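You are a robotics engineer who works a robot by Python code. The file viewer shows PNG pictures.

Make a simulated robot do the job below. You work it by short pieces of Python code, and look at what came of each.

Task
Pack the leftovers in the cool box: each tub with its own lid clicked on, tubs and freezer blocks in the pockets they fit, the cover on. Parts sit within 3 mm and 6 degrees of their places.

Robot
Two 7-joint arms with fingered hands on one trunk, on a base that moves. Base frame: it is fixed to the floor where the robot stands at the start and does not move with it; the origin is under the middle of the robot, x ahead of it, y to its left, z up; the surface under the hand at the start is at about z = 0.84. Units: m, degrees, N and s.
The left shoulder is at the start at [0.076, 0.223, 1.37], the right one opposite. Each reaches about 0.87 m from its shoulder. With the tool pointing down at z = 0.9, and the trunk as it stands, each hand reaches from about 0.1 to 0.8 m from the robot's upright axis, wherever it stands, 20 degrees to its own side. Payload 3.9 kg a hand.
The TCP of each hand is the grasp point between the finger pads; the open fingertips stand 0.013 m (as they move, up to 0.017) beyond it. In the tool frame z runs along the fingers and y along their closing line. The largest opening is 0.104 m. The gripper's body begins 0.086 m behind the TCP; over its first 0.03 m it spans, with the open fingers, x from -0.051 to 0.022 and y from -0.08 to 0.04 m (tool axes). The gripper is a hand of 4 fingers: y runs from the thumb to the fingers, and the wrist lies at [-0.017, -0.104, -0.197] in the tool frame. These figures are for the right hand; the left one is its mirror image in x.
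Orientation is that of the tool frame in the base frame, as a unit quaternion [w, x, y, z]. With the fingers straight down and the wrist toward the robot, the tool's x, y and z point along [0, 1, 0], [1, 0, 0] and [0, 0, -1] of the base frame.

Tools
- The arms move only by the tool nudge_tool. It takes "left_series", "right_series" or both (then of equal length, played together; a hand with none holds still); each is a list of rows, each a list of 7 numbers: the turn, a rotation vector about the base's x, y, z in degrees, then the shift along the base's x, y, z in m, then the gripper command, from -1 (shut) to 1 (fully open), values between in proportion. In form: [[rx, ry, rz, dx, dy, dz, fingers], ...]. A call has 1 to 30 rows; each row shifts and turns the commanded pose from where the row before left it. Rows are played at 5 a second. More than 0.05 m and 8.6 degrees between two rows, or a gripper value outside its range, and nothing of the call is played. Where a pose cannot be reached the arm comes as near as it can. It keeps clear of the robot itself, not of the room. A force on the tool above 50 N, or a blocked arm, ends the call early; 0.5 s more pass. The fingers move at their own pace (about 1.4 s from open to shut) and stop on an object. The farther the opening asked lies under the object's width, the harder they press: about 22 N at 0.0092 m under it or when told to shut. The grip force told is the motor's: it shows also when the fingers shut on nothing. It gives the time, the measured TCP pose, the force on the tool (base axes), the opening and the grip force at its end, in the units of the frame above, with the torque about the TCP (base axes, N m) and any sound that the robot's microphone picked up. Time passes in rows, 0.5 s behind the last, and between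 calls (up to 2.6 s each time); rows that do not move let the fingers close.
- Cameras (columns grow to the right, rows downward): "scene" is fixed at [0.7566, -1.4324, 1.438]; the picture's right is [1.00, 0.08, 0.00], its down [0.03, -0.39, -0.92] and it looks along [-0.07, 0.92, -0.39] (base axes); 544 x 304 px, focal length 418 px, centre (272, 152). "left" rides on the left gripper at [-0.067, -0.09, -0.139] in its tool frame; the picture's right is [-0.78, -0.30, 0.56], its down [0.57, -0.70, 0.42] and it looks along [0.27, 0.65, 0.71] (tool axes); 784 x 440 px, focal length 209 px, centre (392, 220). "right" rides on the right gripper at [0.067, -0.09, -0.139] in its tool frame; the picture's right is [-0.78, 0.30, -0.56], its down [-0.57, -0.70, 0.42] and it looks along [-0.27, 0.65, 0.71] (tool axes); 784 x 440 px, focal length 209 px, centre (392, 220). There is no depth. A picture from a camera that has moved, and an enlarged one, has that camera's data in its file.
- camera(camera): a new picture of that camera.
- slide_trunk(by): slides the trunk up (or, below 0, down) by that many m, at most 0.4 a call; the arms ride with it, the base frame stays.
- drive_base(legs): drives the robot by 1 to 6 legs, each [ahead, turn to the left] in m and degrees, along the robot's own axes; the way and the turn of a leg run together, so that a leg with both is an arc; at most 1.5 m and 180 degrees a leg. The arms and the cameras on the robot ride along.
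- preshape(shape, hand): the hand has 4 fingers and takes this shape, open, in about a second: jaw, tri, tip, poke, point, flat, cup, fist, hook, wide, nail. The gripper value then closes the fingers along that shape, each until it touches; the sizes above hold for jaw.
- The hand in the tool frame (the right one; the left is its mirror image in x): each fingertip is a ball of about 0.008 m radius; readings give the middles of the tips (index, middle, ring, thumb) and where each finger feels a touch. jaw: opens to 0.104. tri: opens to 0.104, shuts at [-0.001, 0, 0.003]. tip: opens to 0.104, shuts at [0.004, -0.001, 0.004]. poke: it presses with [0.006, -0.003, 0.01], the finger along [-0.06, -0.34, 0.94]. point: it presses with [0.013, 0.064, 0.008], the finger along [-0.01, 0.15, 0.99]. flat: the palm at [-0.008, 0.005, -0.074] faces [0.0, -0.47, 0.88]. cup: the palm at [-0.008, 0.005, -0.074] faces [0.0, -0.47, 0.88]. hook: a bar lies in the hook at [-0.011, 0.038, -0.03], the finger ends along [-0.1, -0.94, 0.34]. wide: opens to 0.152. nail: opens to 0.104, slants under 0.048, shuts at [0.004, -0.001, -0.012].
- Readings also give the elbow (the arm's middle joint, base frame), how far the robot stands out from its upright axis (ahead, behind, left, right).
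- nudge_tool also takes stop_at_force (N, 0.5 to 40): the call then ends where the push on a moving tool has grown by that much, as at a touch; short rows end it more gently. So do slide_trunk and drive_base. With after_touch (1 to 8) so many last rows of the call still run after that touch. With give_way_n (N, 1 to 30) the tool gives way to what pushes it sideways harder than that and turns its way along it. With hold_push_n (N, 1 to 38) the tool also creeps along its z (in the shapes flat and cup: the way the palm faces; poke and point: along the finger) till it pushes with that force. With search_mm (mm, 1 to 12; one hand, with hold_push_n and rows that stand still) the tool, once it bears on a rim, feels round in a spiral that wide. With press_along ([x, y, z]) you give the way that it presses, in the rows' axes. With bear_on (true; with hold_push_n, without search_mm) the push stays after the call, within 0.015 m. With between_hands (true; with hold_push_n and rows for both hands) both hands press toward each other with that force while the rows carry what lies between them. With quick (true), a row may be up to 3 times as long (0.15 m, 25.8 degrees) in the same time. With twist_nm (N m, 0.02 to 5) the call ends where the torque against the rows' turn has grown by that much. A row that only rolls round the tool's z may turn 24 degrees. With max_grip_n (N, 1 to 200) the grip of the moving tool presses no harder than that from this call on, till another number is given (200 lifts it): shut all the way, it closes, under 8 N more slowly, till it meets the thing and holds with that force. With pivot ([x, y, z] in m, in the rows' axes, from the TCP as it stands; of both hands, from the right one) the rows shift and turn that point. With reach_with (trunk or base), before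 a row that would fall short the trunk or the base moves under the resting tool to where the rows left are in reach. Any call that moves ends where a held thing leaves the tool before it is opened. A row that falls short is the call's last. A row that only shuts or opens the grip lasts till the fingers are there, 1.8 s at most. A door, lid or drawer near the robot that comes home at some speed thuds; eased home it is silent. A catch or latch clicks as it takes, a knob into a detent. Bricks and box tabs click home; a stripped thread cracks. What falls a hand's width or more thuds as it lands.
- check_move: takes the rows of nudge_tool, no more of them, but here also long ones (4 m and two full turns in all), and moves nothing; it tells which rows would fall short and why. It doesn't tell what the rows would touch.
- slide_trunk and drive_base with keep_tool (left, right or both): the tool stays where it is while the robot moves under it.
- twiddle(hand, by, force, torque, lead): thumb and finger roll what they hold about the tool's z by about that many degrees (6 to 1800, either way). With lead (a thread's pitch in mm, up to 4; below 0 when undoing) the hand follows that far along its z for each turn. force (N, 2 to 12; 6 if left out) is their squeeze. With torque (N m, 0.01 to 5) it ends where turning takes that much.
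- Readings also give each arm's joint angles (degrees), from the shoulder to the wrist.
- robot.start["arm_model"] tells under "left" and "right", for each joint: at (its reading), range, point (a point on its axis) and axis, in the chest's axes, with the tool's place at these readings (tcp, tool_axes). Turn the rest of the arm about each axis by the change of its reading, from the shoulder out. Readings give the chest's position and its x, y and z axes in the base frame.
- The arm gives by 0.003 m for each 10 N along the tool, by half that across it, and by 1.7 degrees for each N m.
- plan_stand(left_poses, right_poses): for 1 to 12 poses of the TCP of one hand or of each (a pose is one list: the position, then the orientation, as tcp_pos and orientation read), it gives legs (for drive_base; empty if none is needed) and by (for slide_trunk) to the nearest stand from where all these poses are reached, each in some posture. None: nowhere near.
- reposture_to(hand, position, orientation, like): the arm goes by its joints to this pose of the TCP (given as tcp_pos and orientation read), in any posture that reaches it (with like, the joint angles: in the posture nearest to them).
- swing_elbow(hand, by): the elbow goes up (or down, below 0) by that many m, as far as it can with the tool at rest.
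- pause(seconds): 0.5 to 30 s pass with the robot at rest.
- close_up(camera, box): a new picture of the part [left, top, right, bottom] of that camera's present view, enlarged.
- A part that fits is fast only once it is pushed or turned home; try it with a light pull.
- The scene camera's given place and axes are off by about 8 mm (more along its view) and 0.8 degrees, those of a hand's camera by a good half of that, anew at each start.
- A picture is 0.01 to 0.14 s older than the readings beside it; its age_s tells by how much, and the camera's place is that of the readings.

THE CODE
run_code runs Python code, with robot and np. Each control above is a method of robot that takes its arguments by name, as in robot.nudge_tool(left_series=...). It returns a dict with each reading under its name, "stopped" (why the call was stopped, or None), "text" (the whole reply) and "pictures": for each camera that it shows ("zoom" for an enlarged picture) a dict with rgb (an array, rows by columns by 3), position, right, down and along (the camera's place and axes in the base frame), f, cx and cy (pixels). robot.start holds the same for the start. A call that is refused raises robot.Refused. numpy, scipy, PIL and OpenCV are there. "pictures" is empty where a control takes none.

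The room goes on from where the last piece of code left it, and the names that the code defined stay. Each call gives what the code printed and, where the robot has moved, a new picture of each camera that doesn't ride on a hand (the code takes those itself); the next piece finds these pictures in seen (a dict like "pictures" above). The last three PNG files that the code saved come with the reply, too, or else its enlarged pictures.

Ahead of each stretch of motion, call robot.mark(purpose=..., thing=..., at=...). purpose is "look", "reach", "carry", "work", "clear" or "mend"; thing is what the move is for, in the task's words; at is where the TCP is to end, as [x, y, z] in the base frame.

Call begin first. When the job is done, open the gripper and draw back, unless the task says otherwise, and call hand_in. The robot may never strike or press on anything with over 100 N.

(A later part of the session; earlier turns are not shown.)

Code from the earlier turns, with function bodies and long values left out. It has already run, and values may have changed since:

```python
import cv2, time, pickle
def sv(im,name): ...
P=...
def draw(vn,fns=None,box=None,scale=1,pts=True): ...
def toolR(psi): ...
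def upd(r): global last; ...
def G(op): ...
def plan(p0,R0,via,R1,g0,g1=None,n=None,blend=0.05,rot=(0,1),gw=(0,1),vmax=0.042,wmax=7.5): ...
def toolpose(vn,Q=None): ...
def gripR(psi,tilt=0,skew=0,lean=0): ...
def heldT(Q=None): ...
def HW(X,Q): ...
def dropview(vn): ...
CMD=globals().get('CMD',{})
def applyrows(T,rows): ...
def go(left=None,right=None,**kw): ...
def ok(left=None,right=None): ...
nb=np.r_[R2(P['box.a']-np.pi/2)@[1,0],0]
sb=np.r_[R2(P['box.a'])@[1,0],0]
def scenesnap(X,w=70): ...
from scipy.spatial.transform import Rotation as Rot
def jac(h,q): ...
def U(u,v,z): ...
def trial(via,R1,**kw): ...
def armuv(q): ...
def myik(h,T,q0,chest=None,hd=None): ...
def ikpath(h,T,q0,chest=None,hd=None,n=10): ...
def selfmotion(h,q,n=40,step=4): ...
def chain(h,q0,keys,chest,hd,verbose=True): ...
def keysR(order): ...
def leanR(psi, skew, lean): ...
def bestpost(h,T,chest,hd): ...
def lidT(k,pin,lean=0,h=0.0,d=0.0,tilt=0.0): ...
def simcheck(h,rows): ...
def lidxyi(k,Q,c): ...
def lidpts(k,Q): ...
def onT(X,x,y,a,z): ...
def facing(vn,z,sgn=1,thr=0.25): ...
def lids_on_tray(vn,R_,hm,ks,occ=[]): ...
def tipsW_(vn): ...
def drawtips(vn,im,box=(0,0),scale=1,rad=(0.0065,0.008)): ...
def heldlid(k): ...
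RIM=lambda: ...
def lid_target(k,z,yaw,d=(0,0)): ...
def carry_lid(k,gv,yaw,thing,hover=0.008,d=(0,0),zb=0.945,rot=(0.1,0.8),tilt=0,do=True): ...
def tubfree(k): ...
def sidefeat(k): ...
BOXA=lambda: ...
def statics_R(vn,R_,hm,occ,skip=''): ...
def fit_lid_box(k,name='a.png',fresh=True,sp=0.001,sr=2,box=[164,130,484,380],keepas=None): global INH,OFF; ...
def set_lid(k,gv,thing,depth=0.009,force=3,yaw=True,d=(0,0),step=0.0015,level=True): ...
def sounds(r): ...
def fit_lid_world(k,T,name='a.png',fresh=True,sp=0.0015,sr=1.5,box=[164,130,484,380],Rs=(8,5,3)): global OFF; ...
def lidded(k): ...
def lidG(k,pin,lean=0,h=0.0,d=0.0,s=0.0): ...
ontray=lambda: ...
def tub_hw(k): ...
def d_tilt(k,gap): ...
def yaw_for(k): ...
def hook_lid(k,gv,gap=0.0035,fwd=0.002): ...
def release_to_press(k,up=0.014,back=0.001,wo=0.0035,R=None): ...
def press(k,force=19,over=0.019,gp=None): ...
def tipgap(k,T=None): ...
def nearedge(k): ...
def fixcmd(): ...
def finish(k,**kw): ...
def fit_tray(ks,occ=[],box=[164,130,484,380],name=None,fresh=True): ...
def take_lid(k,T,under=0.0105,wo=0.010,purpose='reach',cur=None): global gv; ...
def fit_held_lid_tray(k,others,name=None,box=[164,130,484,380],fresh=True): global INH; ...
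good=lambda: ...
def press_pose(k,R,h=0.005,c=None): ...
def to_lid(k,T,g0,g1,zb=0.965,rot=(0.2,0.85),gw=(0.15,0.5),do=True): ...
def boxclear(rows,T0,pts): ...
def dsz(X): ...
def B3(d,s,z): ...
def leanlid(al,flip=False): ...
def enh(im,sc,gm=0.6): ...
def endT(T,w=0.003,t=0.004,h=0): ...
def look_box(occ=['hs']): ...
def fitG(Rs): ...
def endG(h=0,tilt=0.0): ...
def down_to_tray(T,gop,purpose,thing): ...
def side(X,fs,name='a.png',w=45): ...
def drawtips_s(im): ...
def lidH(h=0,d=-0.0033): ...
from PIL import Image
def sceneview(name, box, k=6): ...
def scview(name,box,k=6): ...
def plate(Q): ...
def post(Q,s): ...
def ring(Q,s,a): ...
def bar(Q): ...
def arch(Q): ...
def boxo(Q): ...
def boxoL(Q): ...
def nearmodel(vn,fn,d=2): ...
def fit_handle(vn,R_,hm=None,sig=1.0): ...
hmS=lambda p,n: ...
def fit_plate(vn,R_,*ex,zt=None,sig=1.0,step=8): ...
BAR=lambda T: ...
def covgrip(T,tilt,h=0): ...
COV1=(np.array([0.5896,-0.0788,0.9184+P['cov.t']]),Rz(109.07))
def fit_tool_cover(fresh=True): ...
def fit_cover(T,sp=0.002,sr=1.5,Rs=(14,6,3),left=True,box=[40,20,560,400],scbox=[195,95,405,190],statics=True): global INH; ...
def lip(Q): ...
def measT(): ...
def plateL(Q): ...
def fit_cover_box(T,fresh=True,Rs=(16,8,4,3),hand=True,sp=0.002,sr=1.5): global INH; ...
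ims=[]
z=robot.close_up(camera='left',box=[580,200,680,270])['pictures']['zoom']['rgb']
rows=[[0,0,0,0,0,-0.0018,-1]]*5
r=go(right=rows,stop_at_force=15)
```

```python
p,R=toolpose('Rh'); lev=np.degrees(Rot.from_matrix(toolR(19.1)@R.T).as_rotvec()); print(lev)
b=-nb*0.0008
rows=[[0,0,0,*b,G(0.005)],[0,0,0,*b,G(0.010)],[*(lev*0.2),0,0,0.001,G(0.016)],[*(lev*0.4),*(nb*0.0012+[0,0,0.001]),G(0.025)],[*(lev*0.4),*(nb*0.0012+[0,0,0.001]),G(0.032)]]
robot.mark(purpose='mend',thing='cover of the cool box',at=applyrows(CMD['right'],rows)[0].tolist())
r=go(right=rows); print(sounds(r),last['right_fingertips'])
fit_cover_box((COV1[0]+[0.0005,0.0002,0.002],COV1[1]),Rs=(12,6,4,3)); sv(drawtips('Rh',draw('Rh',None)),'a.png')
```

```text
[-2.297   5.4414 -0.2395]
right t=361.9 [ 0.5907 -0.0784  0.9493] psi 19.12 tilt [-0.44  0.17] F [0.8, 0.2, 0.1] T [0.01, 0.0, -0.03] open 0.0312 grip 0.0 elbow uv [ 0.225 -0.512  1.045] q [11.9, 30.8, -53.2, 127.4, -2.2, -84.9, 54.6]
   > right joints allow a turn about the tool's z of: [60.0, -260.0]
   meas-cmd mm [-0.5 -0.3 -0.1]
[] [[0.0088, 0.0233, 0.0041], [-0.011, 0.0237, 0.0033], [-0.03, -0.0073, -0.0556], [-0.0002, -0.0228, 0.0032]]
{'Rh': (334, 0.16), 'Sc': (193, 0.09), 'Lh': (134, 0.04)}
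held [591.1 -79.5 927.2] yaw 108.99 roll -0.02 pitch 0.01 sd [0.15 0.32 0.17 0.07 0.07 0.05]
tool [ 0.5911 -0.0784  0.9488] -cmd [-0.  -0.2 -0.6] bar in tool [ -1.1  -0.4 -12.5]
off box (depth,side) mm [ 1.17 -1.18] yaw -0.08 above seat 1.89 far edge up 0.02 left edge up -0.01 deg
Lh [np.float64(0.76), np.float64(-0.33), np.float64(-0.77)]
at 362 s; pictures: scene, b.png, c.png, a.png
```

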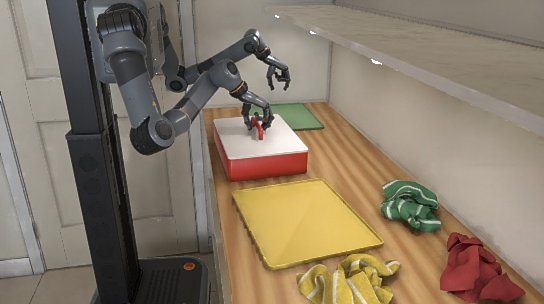

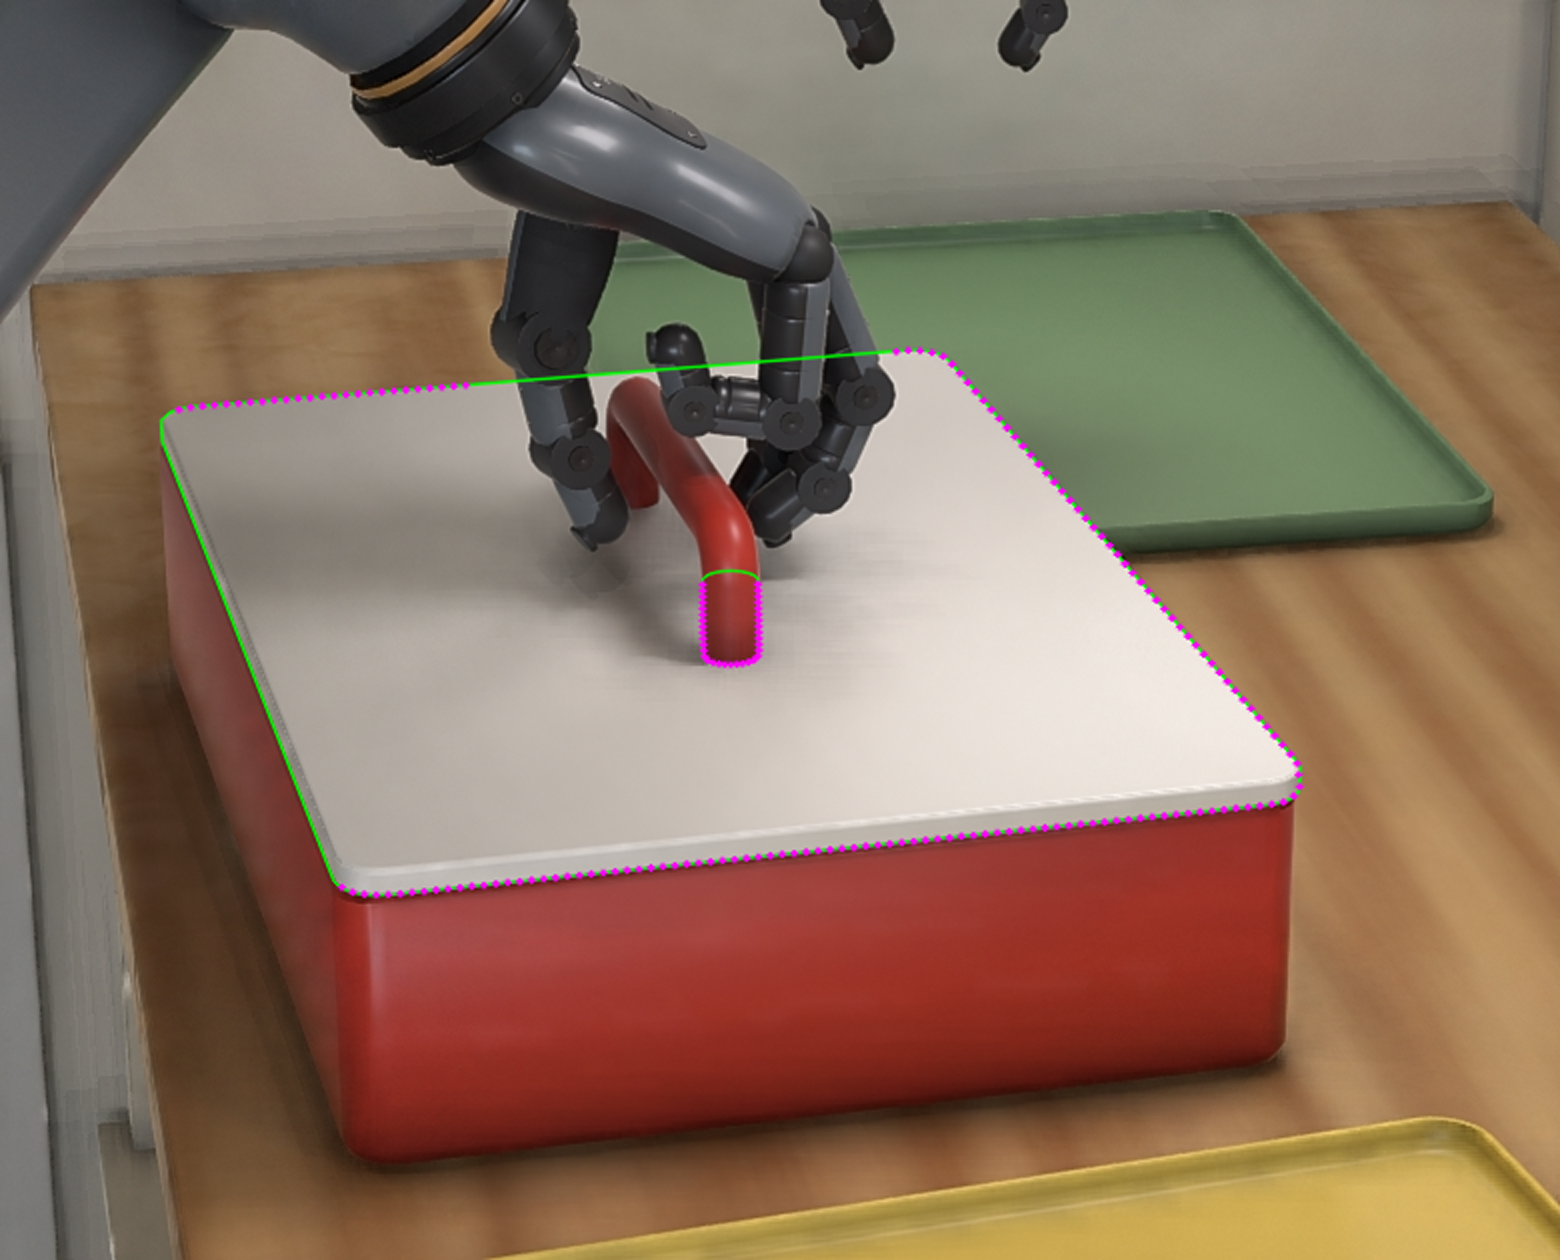

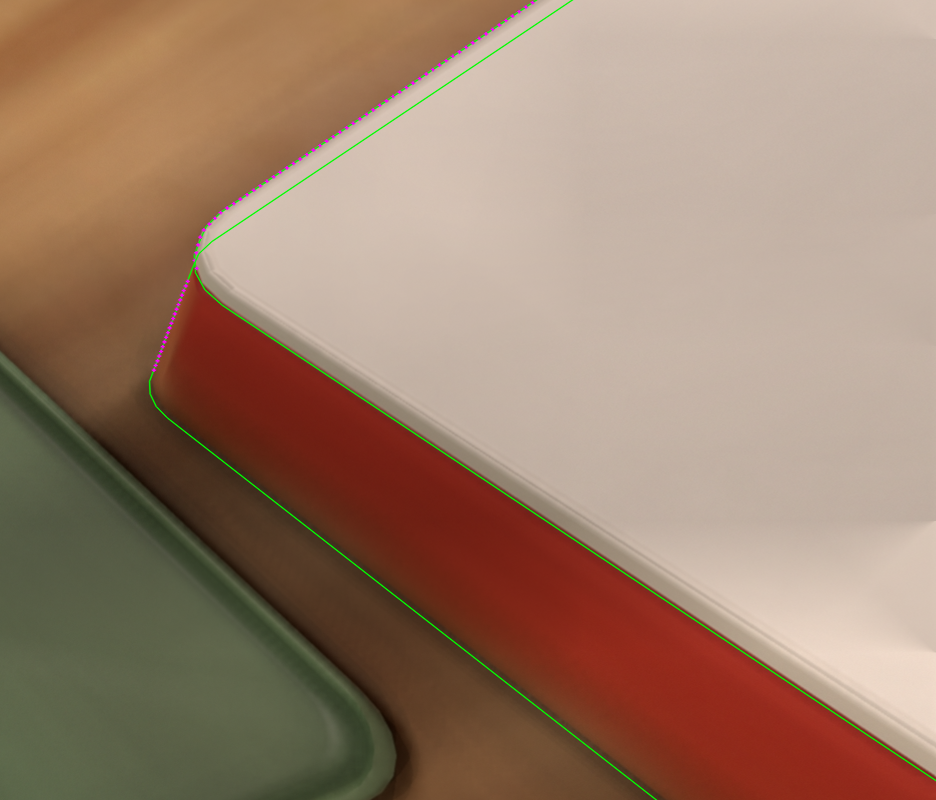

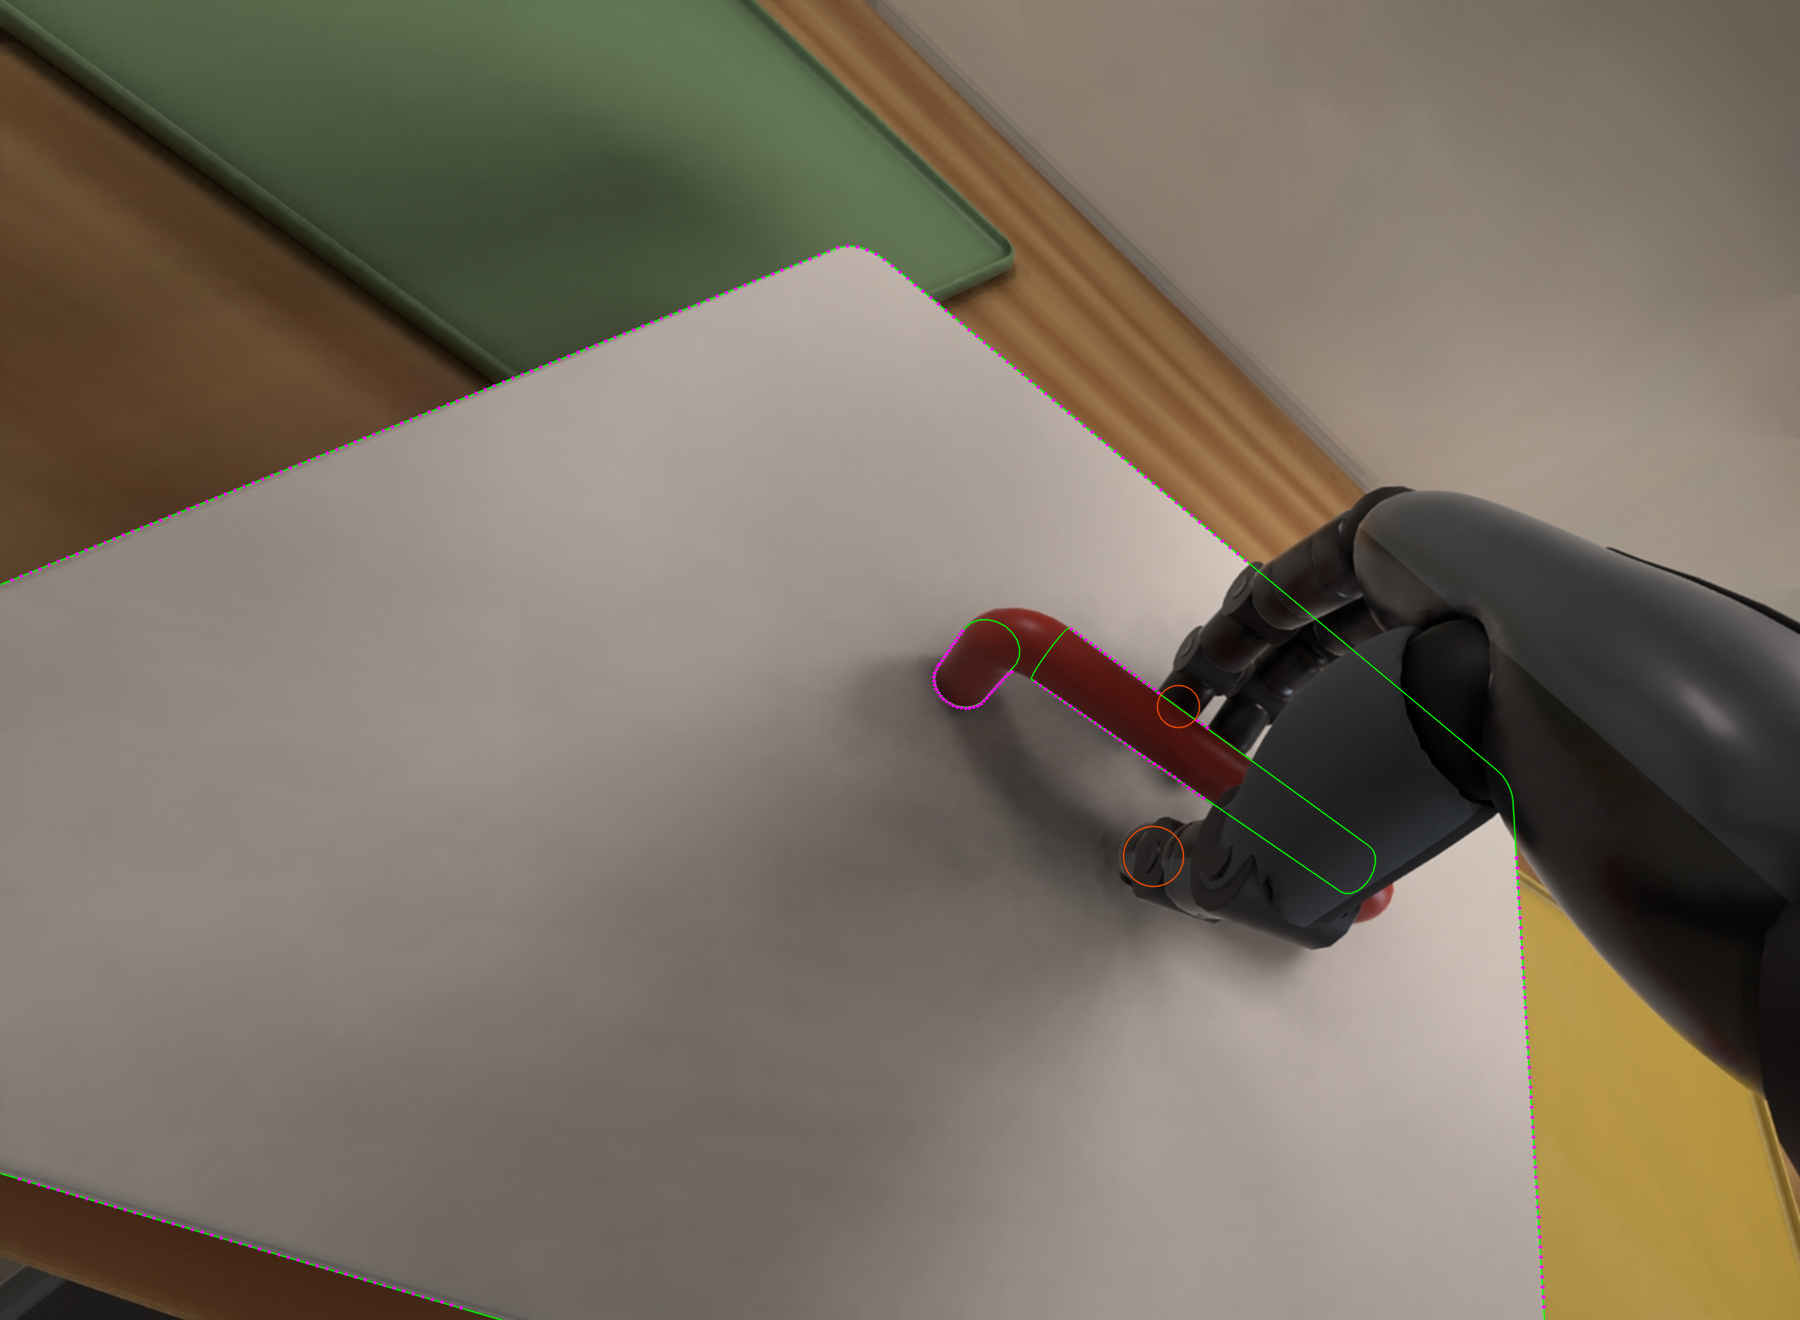

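```python
gp=G(0.032)
rows=[[0,0,0,0,0,-0.003,gp]]*2+[[0,0,0,0,0,-0.002,gp]]*10
robot.mark(purpose='work',thing='cover of the cool box',at=[0.591,-0.0785,0.940])
r=go(right=rows,stop_at_force=20); print(sounds(r),last['right_fingertips'])
fit_cover_box(heldT(),Rs=(8,4,3))
```

```text
right t=364.6 [ 0.5919 -0.0777  0.9395] psi 19.12 tilt [-0.09  0.07] F [0.6, 1.5, 1.0] T [0.0, -0.06, -0.03] open 0.0293 grip 5.1 elbow uv [ 0.223 -0.51   1.044] q [11.2, 30.6, -53.4, 126.1, -2.7, -83.4, 54.7]
   > right_touch: [[0.0129, 0.0211, 0.0126], -, -, -]
   > right joints allow a turn about the tool's z of: [60.0, -260.0]
   > stopped in row 11 (right hand): the force on the tool changed by as much as was asked; the commanded pose now lies on the row's line, as far along as the tool got
[] [[0.0091, 0.021, 0.0035], [-0.0111, 0.0216, 0.0027], [-0.0299, -0.007, -0.0577], [-0.0007, -0.0205, 0.0023]]
{'Rh': (290, 0.15), 'Sc': (193, 0.11), 'Lh': (111, 0.03)}
held [591.1 -79.1 927. ] yaw 108.94 roll -0.00 pitch 0.03 sd [0.15 0.58 0.24 0.07 0.07 0.05]
tool [ 0.5912 -0.0773  0.9385] -cmd [-0.7  0.4 -1. ] bar in tool [ -1.6  -0.5 -22.6]
off box (depth,side) mm [ 1.36 -0.78] yaw -0.13 above seat 1.69 far edge up 0.00 left edge up -0.03 deg
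Lh [np.float64(0.11), np.float64(0.27), np.float64(-0.12)]
at 365 s; pictures: scene, b.png, c.png
```

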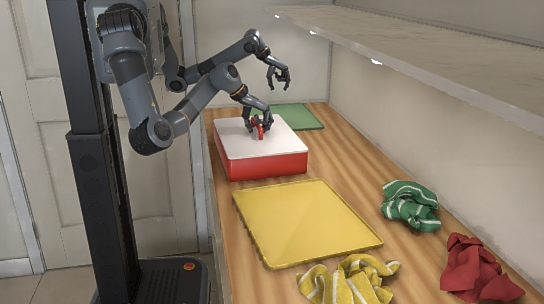

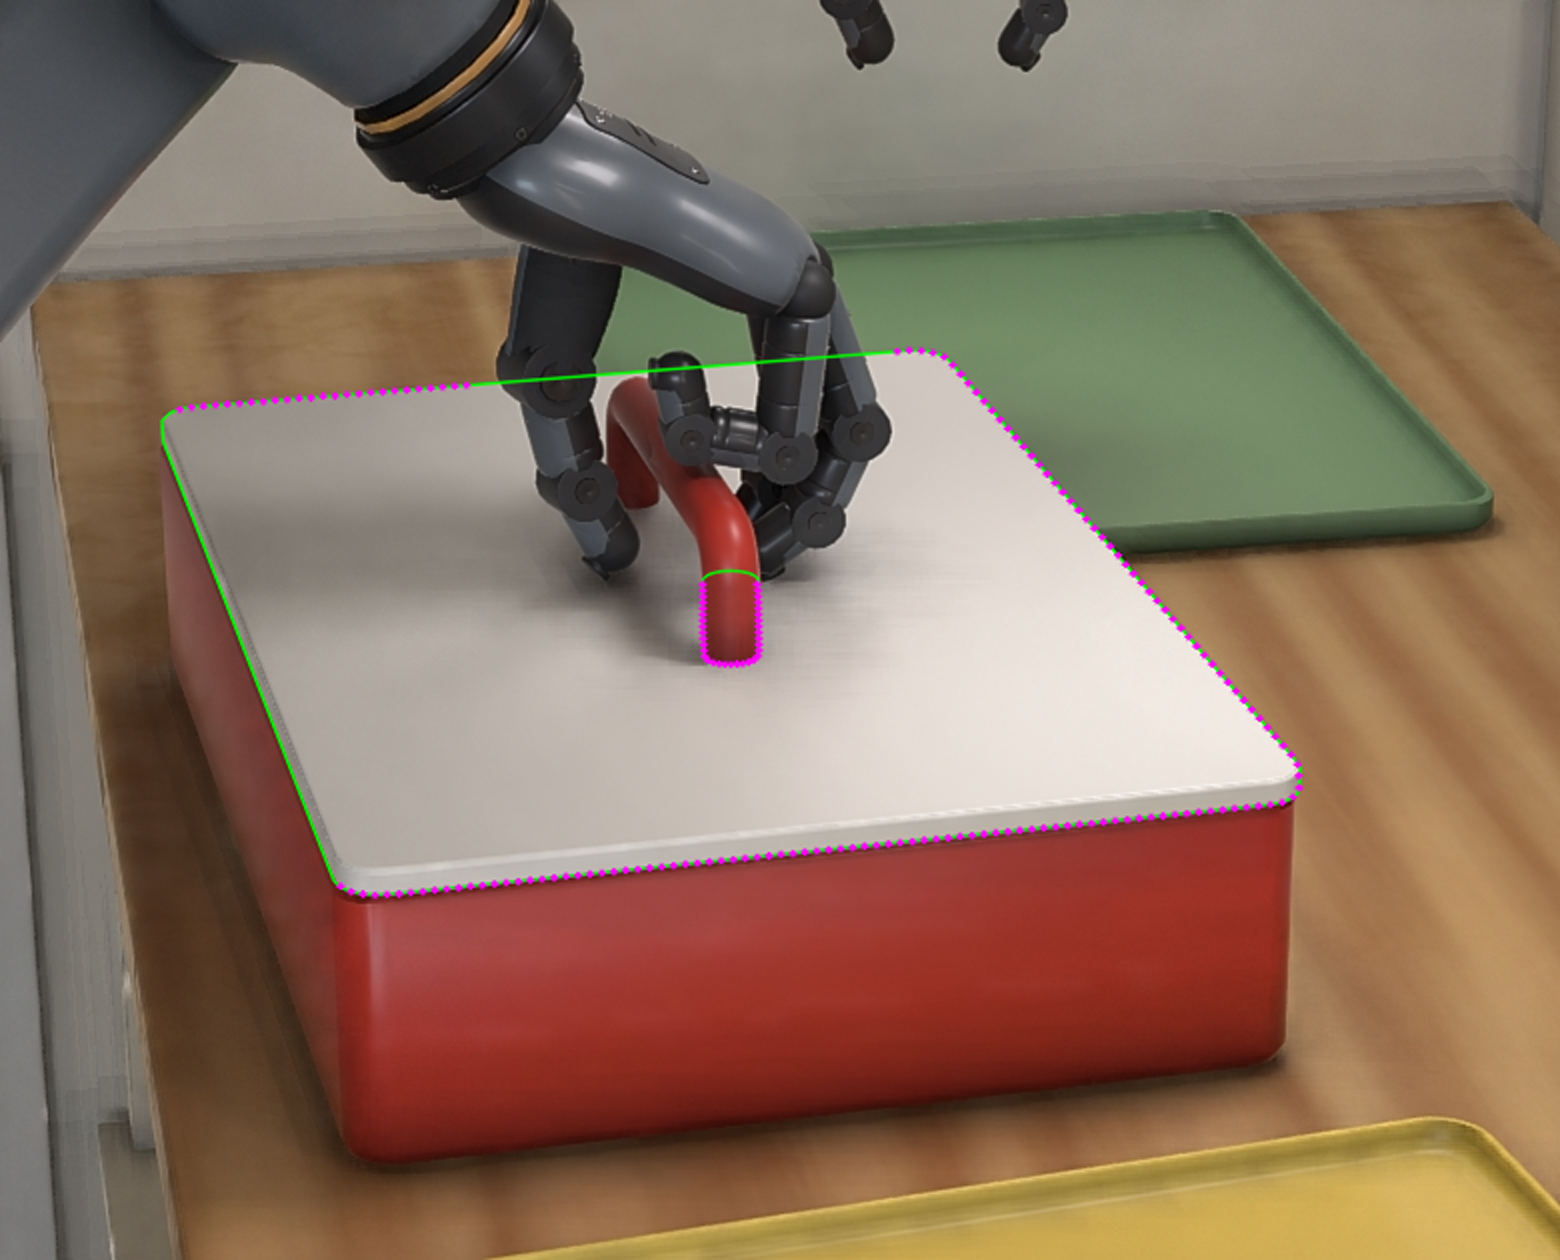

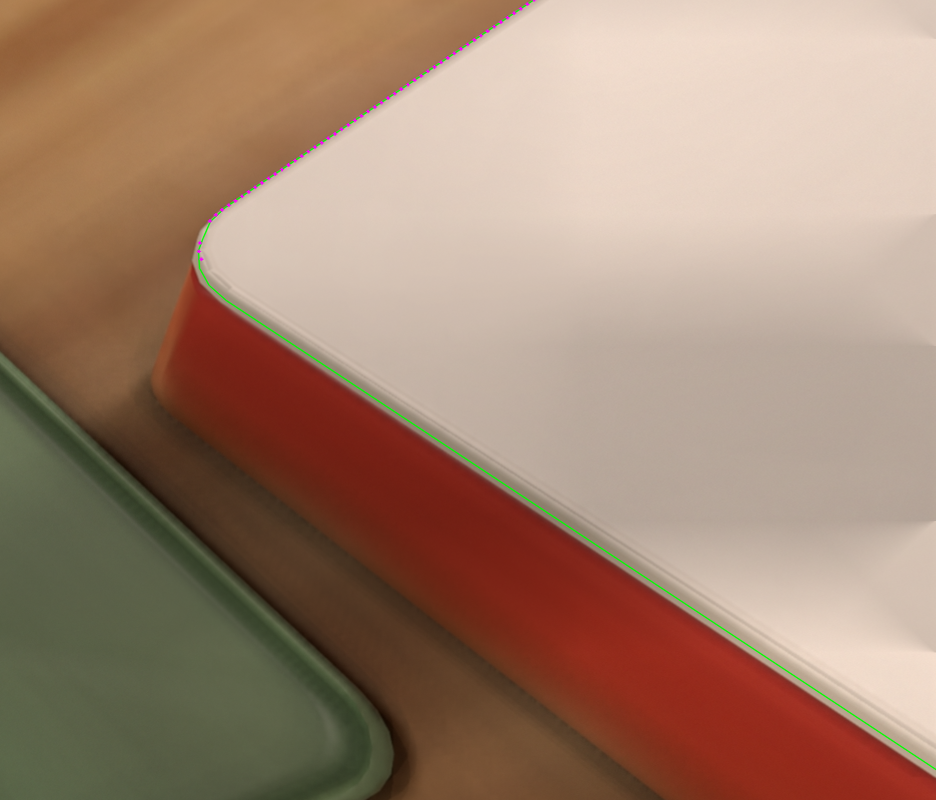

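```python
T0=CMD['right']; end=T0[0]-sb*0.2+[0,0,0.115]
via=[T0[0]+[0,0,0.03],T0[0]+[0,0,0.075],end]
rows=plan(*T0,via,gripR(10,6),G(0.034),G(0.10),blend=0.03,rot=(0.35,1),gw=(0.03,0.7),vmax=0.04); print(len(rows),end); simcheck('right',rows); print(np.round(rows[:5],3))
if ok(right=rows):
    robot.mark(purpose='clear',thing='cover of the cool box',at=end.tolist())
    r=go(right=rows); print(sounds(r))
    fit_cover_box(heldT(),Rs=(8,4,3),hand=False)
    R_=robot.camera(camera='right')['pictures']['right']; Image.fromarray(R_['rgb']).resize((1568,880),Image.LANCZOS).save('a.png')
```

```text
10 [ 0.6571 -0.2668  1.0545]
model: elbow u,v,z ranges [ 0.16 -0.58  1.04] [ 0.25 -0.5   1.08] end q [ -3.  44. -14. 142.  18. -84.  40.] margin 2.0 j 4
[[ 0.    -0.    -0.     0.     0.     0.007 -0.346]
 [ 0.    -0.    -0.     0.     0.     0.021 -0.204]
 [ 0.    -0.    -0.     0.001 -0.002  0.035  0.046]
 [ 0.04  -0.163 -0.258  0.01  -0.028  0.017  0.295]
 [ 0.288 -1.162 -1.846  0.011 -0.033  0.007  0.544]]
every row is in reach
right fingertips at the last pose, as now bent (base frame): [[0.675, -0.254, 1.05], [0.68, -0.274, 1.051], [0.648, -0.298, 1.108], [0.637, -0.27, 1.048]]
right t=367.6 [ 0.6554 -0.267   1.0531] psi 9.99 tilt [-5.87  0.14] F [0.1, 0.3, -0.3] T [0.03, -0.03, 0.05] open 0.0999 grip 0.0 elbow uv [ 0.157 -0.575  1.08 ] q [-3.2, 43.5, -14.0, 142.3, 17.6, -83.9, 40.2]
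   > right joints allow a turn about the tool's z of: [70.0, -240.0]
   meas-cmd mm [-1.7 -0.2 -1.4]
[]
{'Sc': (193, 0.13), 'Lh': (115, 0.02)}
held [591.1 -78.3 926.8] yaw 108.95 roll -0.02 pitch -0.01 sd [0.16 0.81 0.33 0.09 0.09 0.06]
off box (depth,side) mm [1.55 0.01] yaw -0.12 above seat 1.41 far edge up 0.02 left edge up 0.01 deg
Lh [np.float64(0.21), np.float64(0.11), np.float64(-0.21)]
at 368 s; pictures: scene, b.png, c.png, a.png
```

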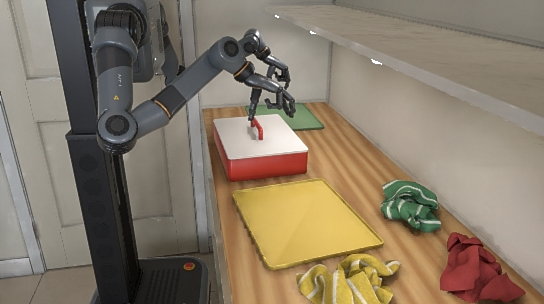

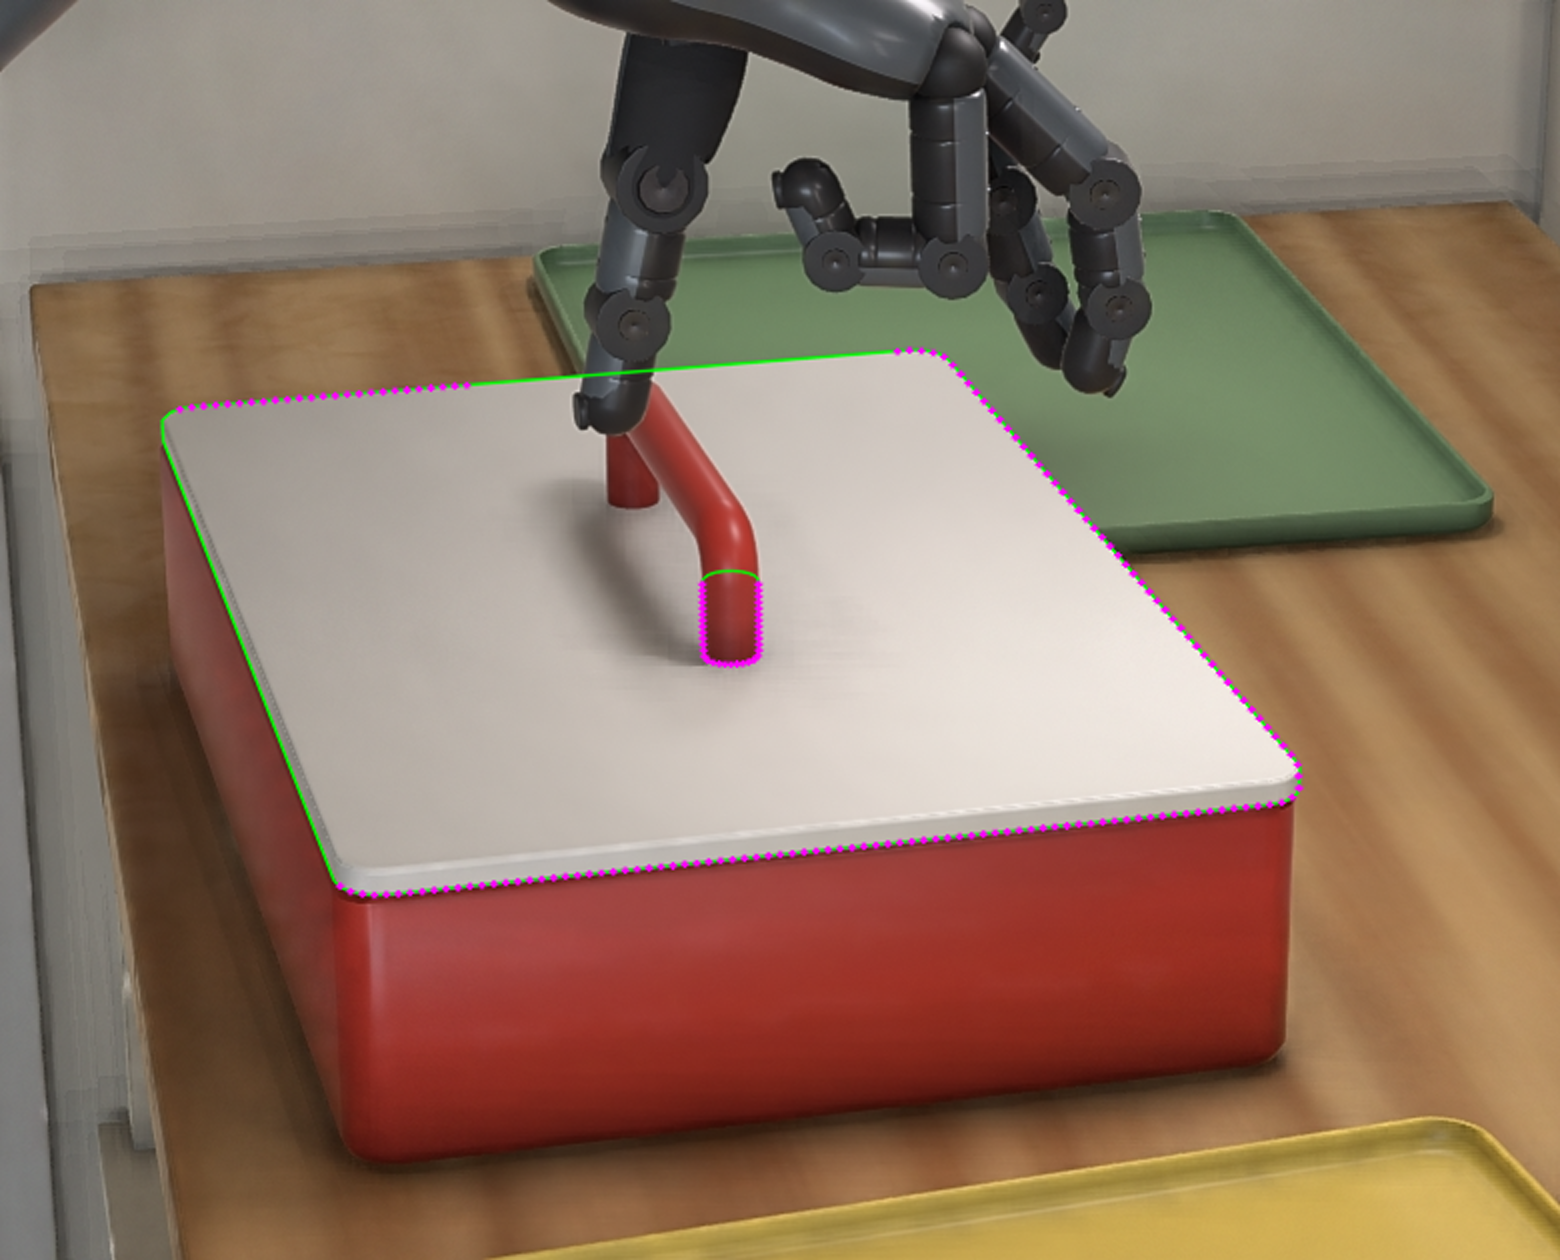

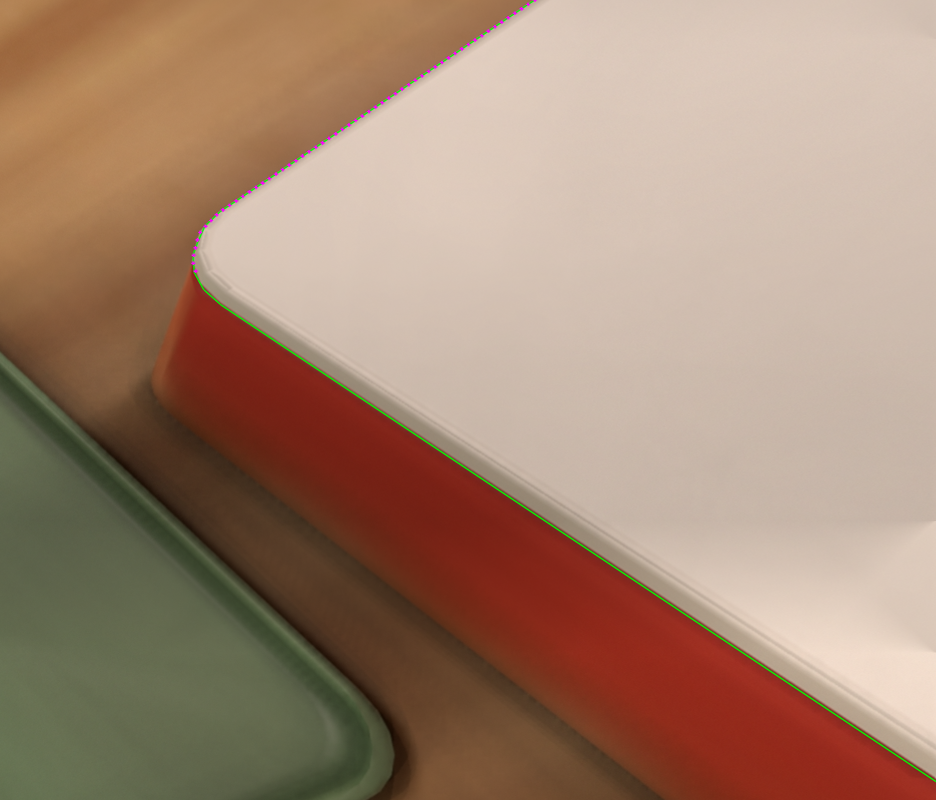

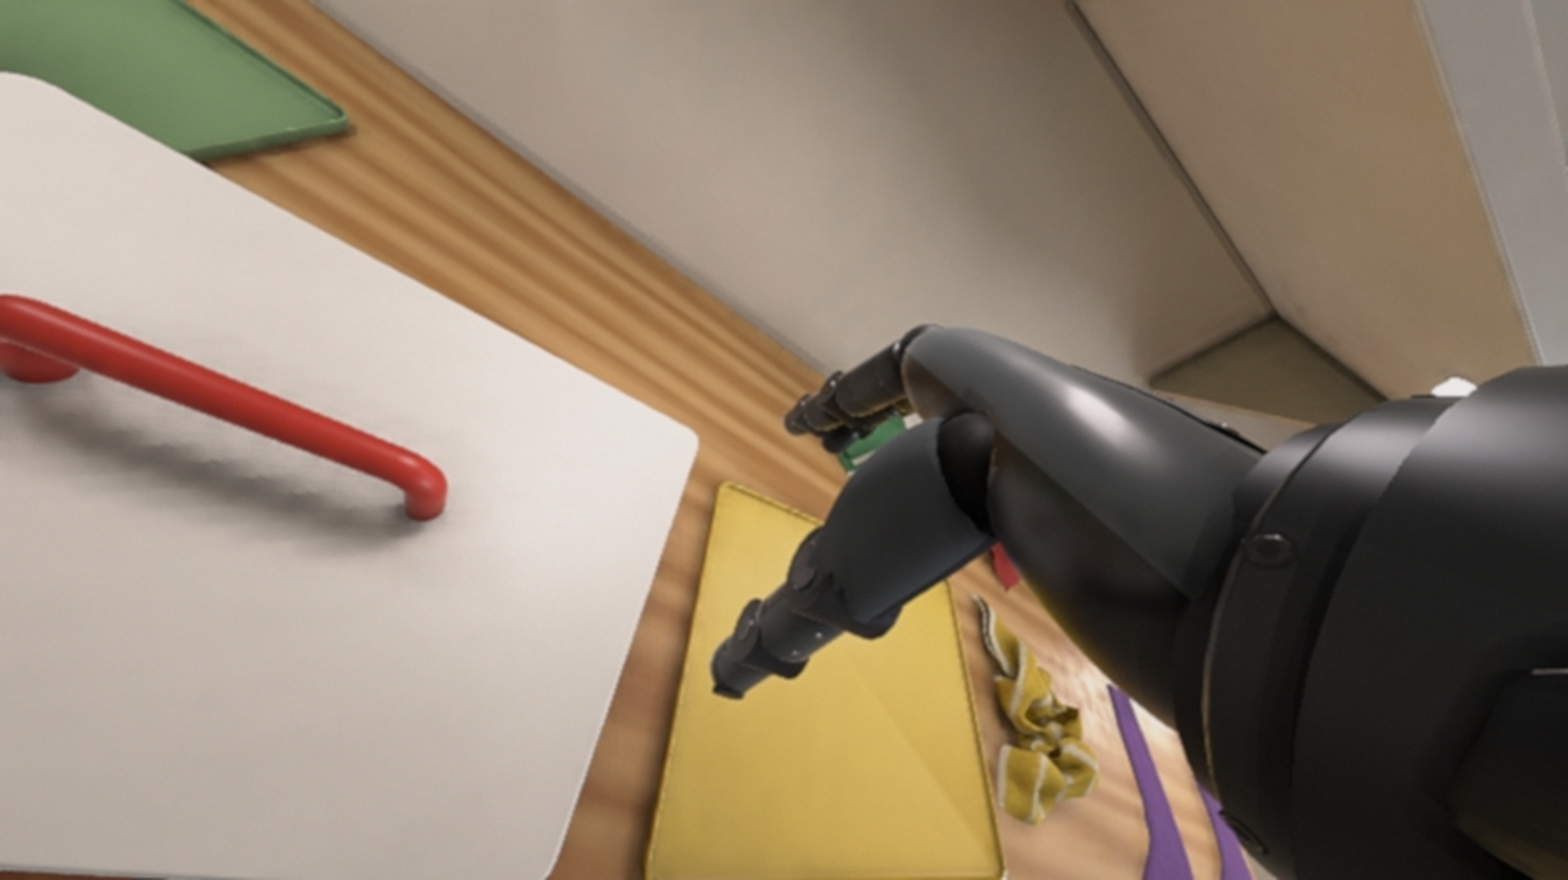

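```python
a=robot.start['pictures']['scene']['rgb']; b=robot.camera(camera='scene')['pictures']['scene']['rgb']
up=lambda im:cv2.resize(np.asarray(im).astype(np.uint8),None,fx=2.5,fy=2.5,interpolation=cv2.INTER_CUBIC)
sv(np.vstack([up(a),up(b)]),'a.png')
print(last['left_force'],last['right_force'],last.get('left_touch'),last.get('right_touch'),last['left_opening'],last['right_opening'])
```

```text
[0.5, -0.1, 0.0] [0.1, 0.3, -0.3] None None 0.0378 0.0999
at 368 s; pictures: a.png
```

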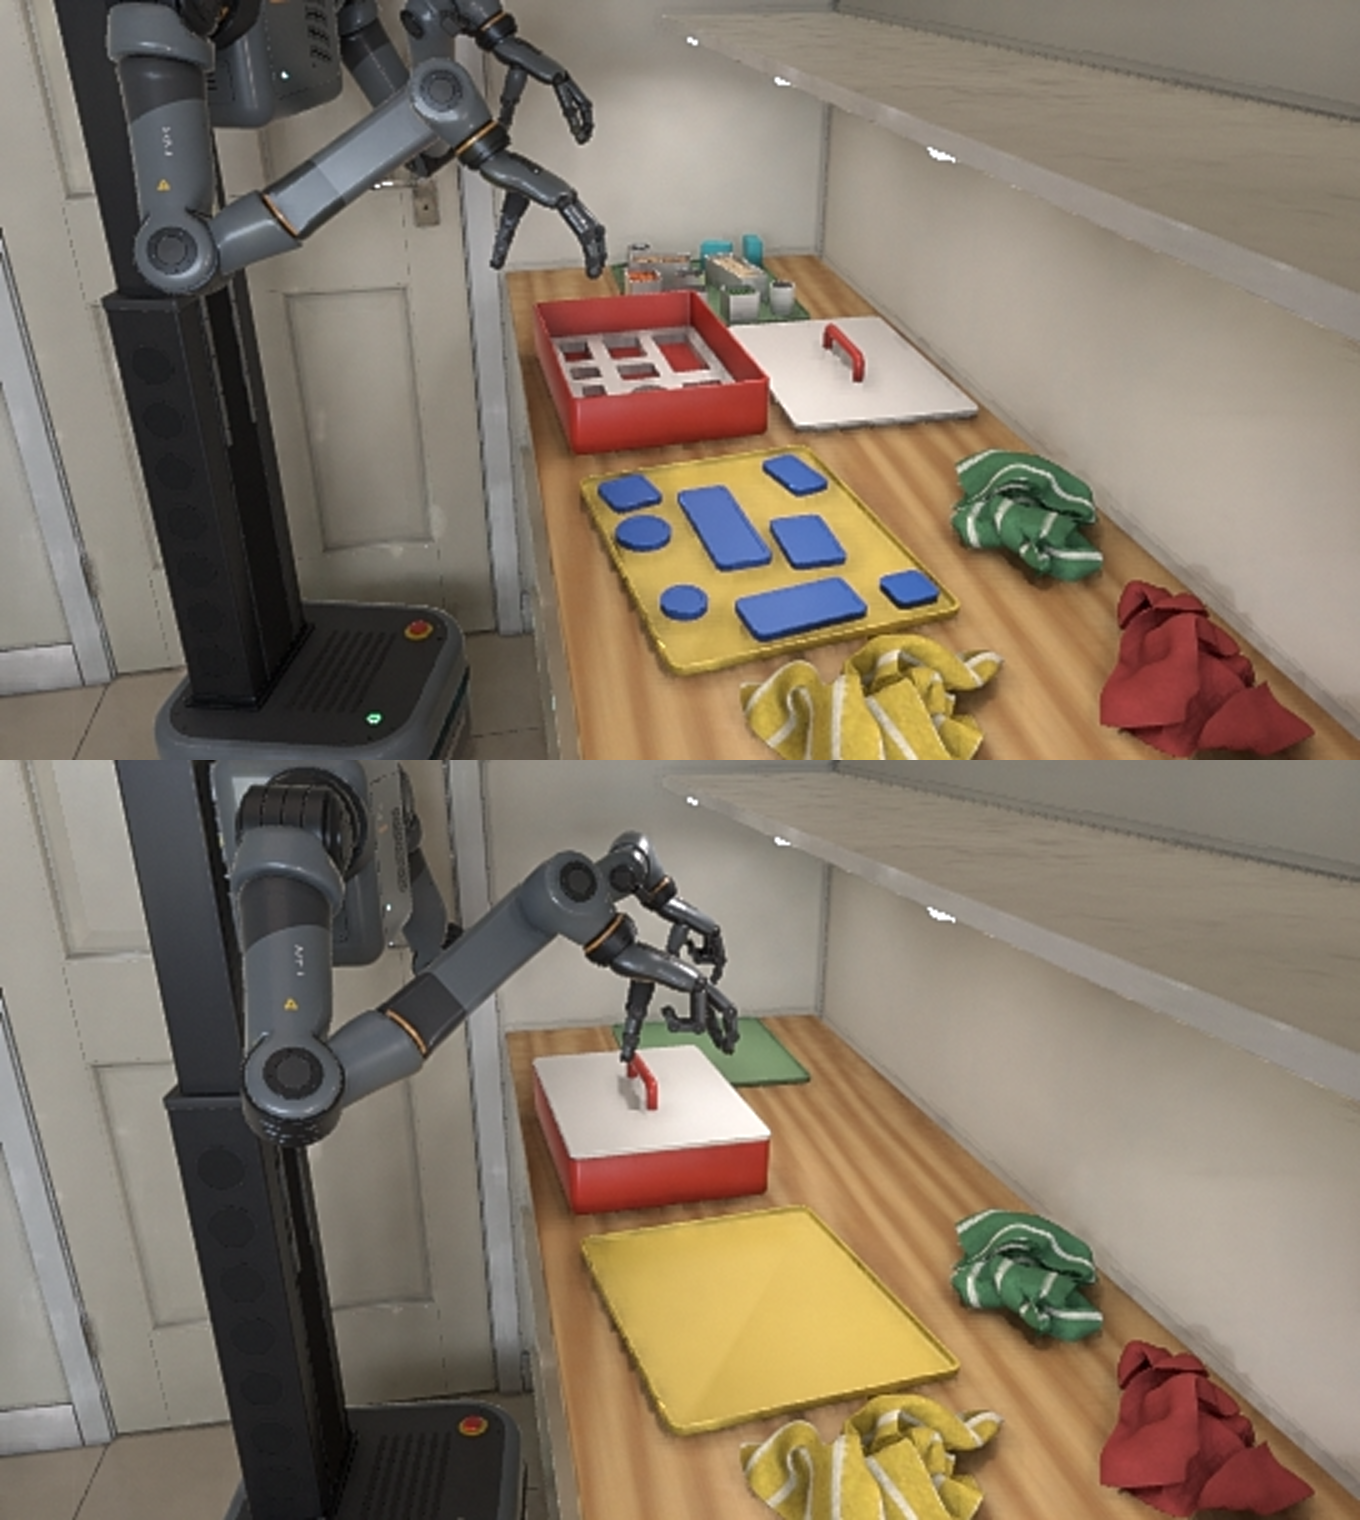

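Request:
hand_in()

```text
Handed in.
```

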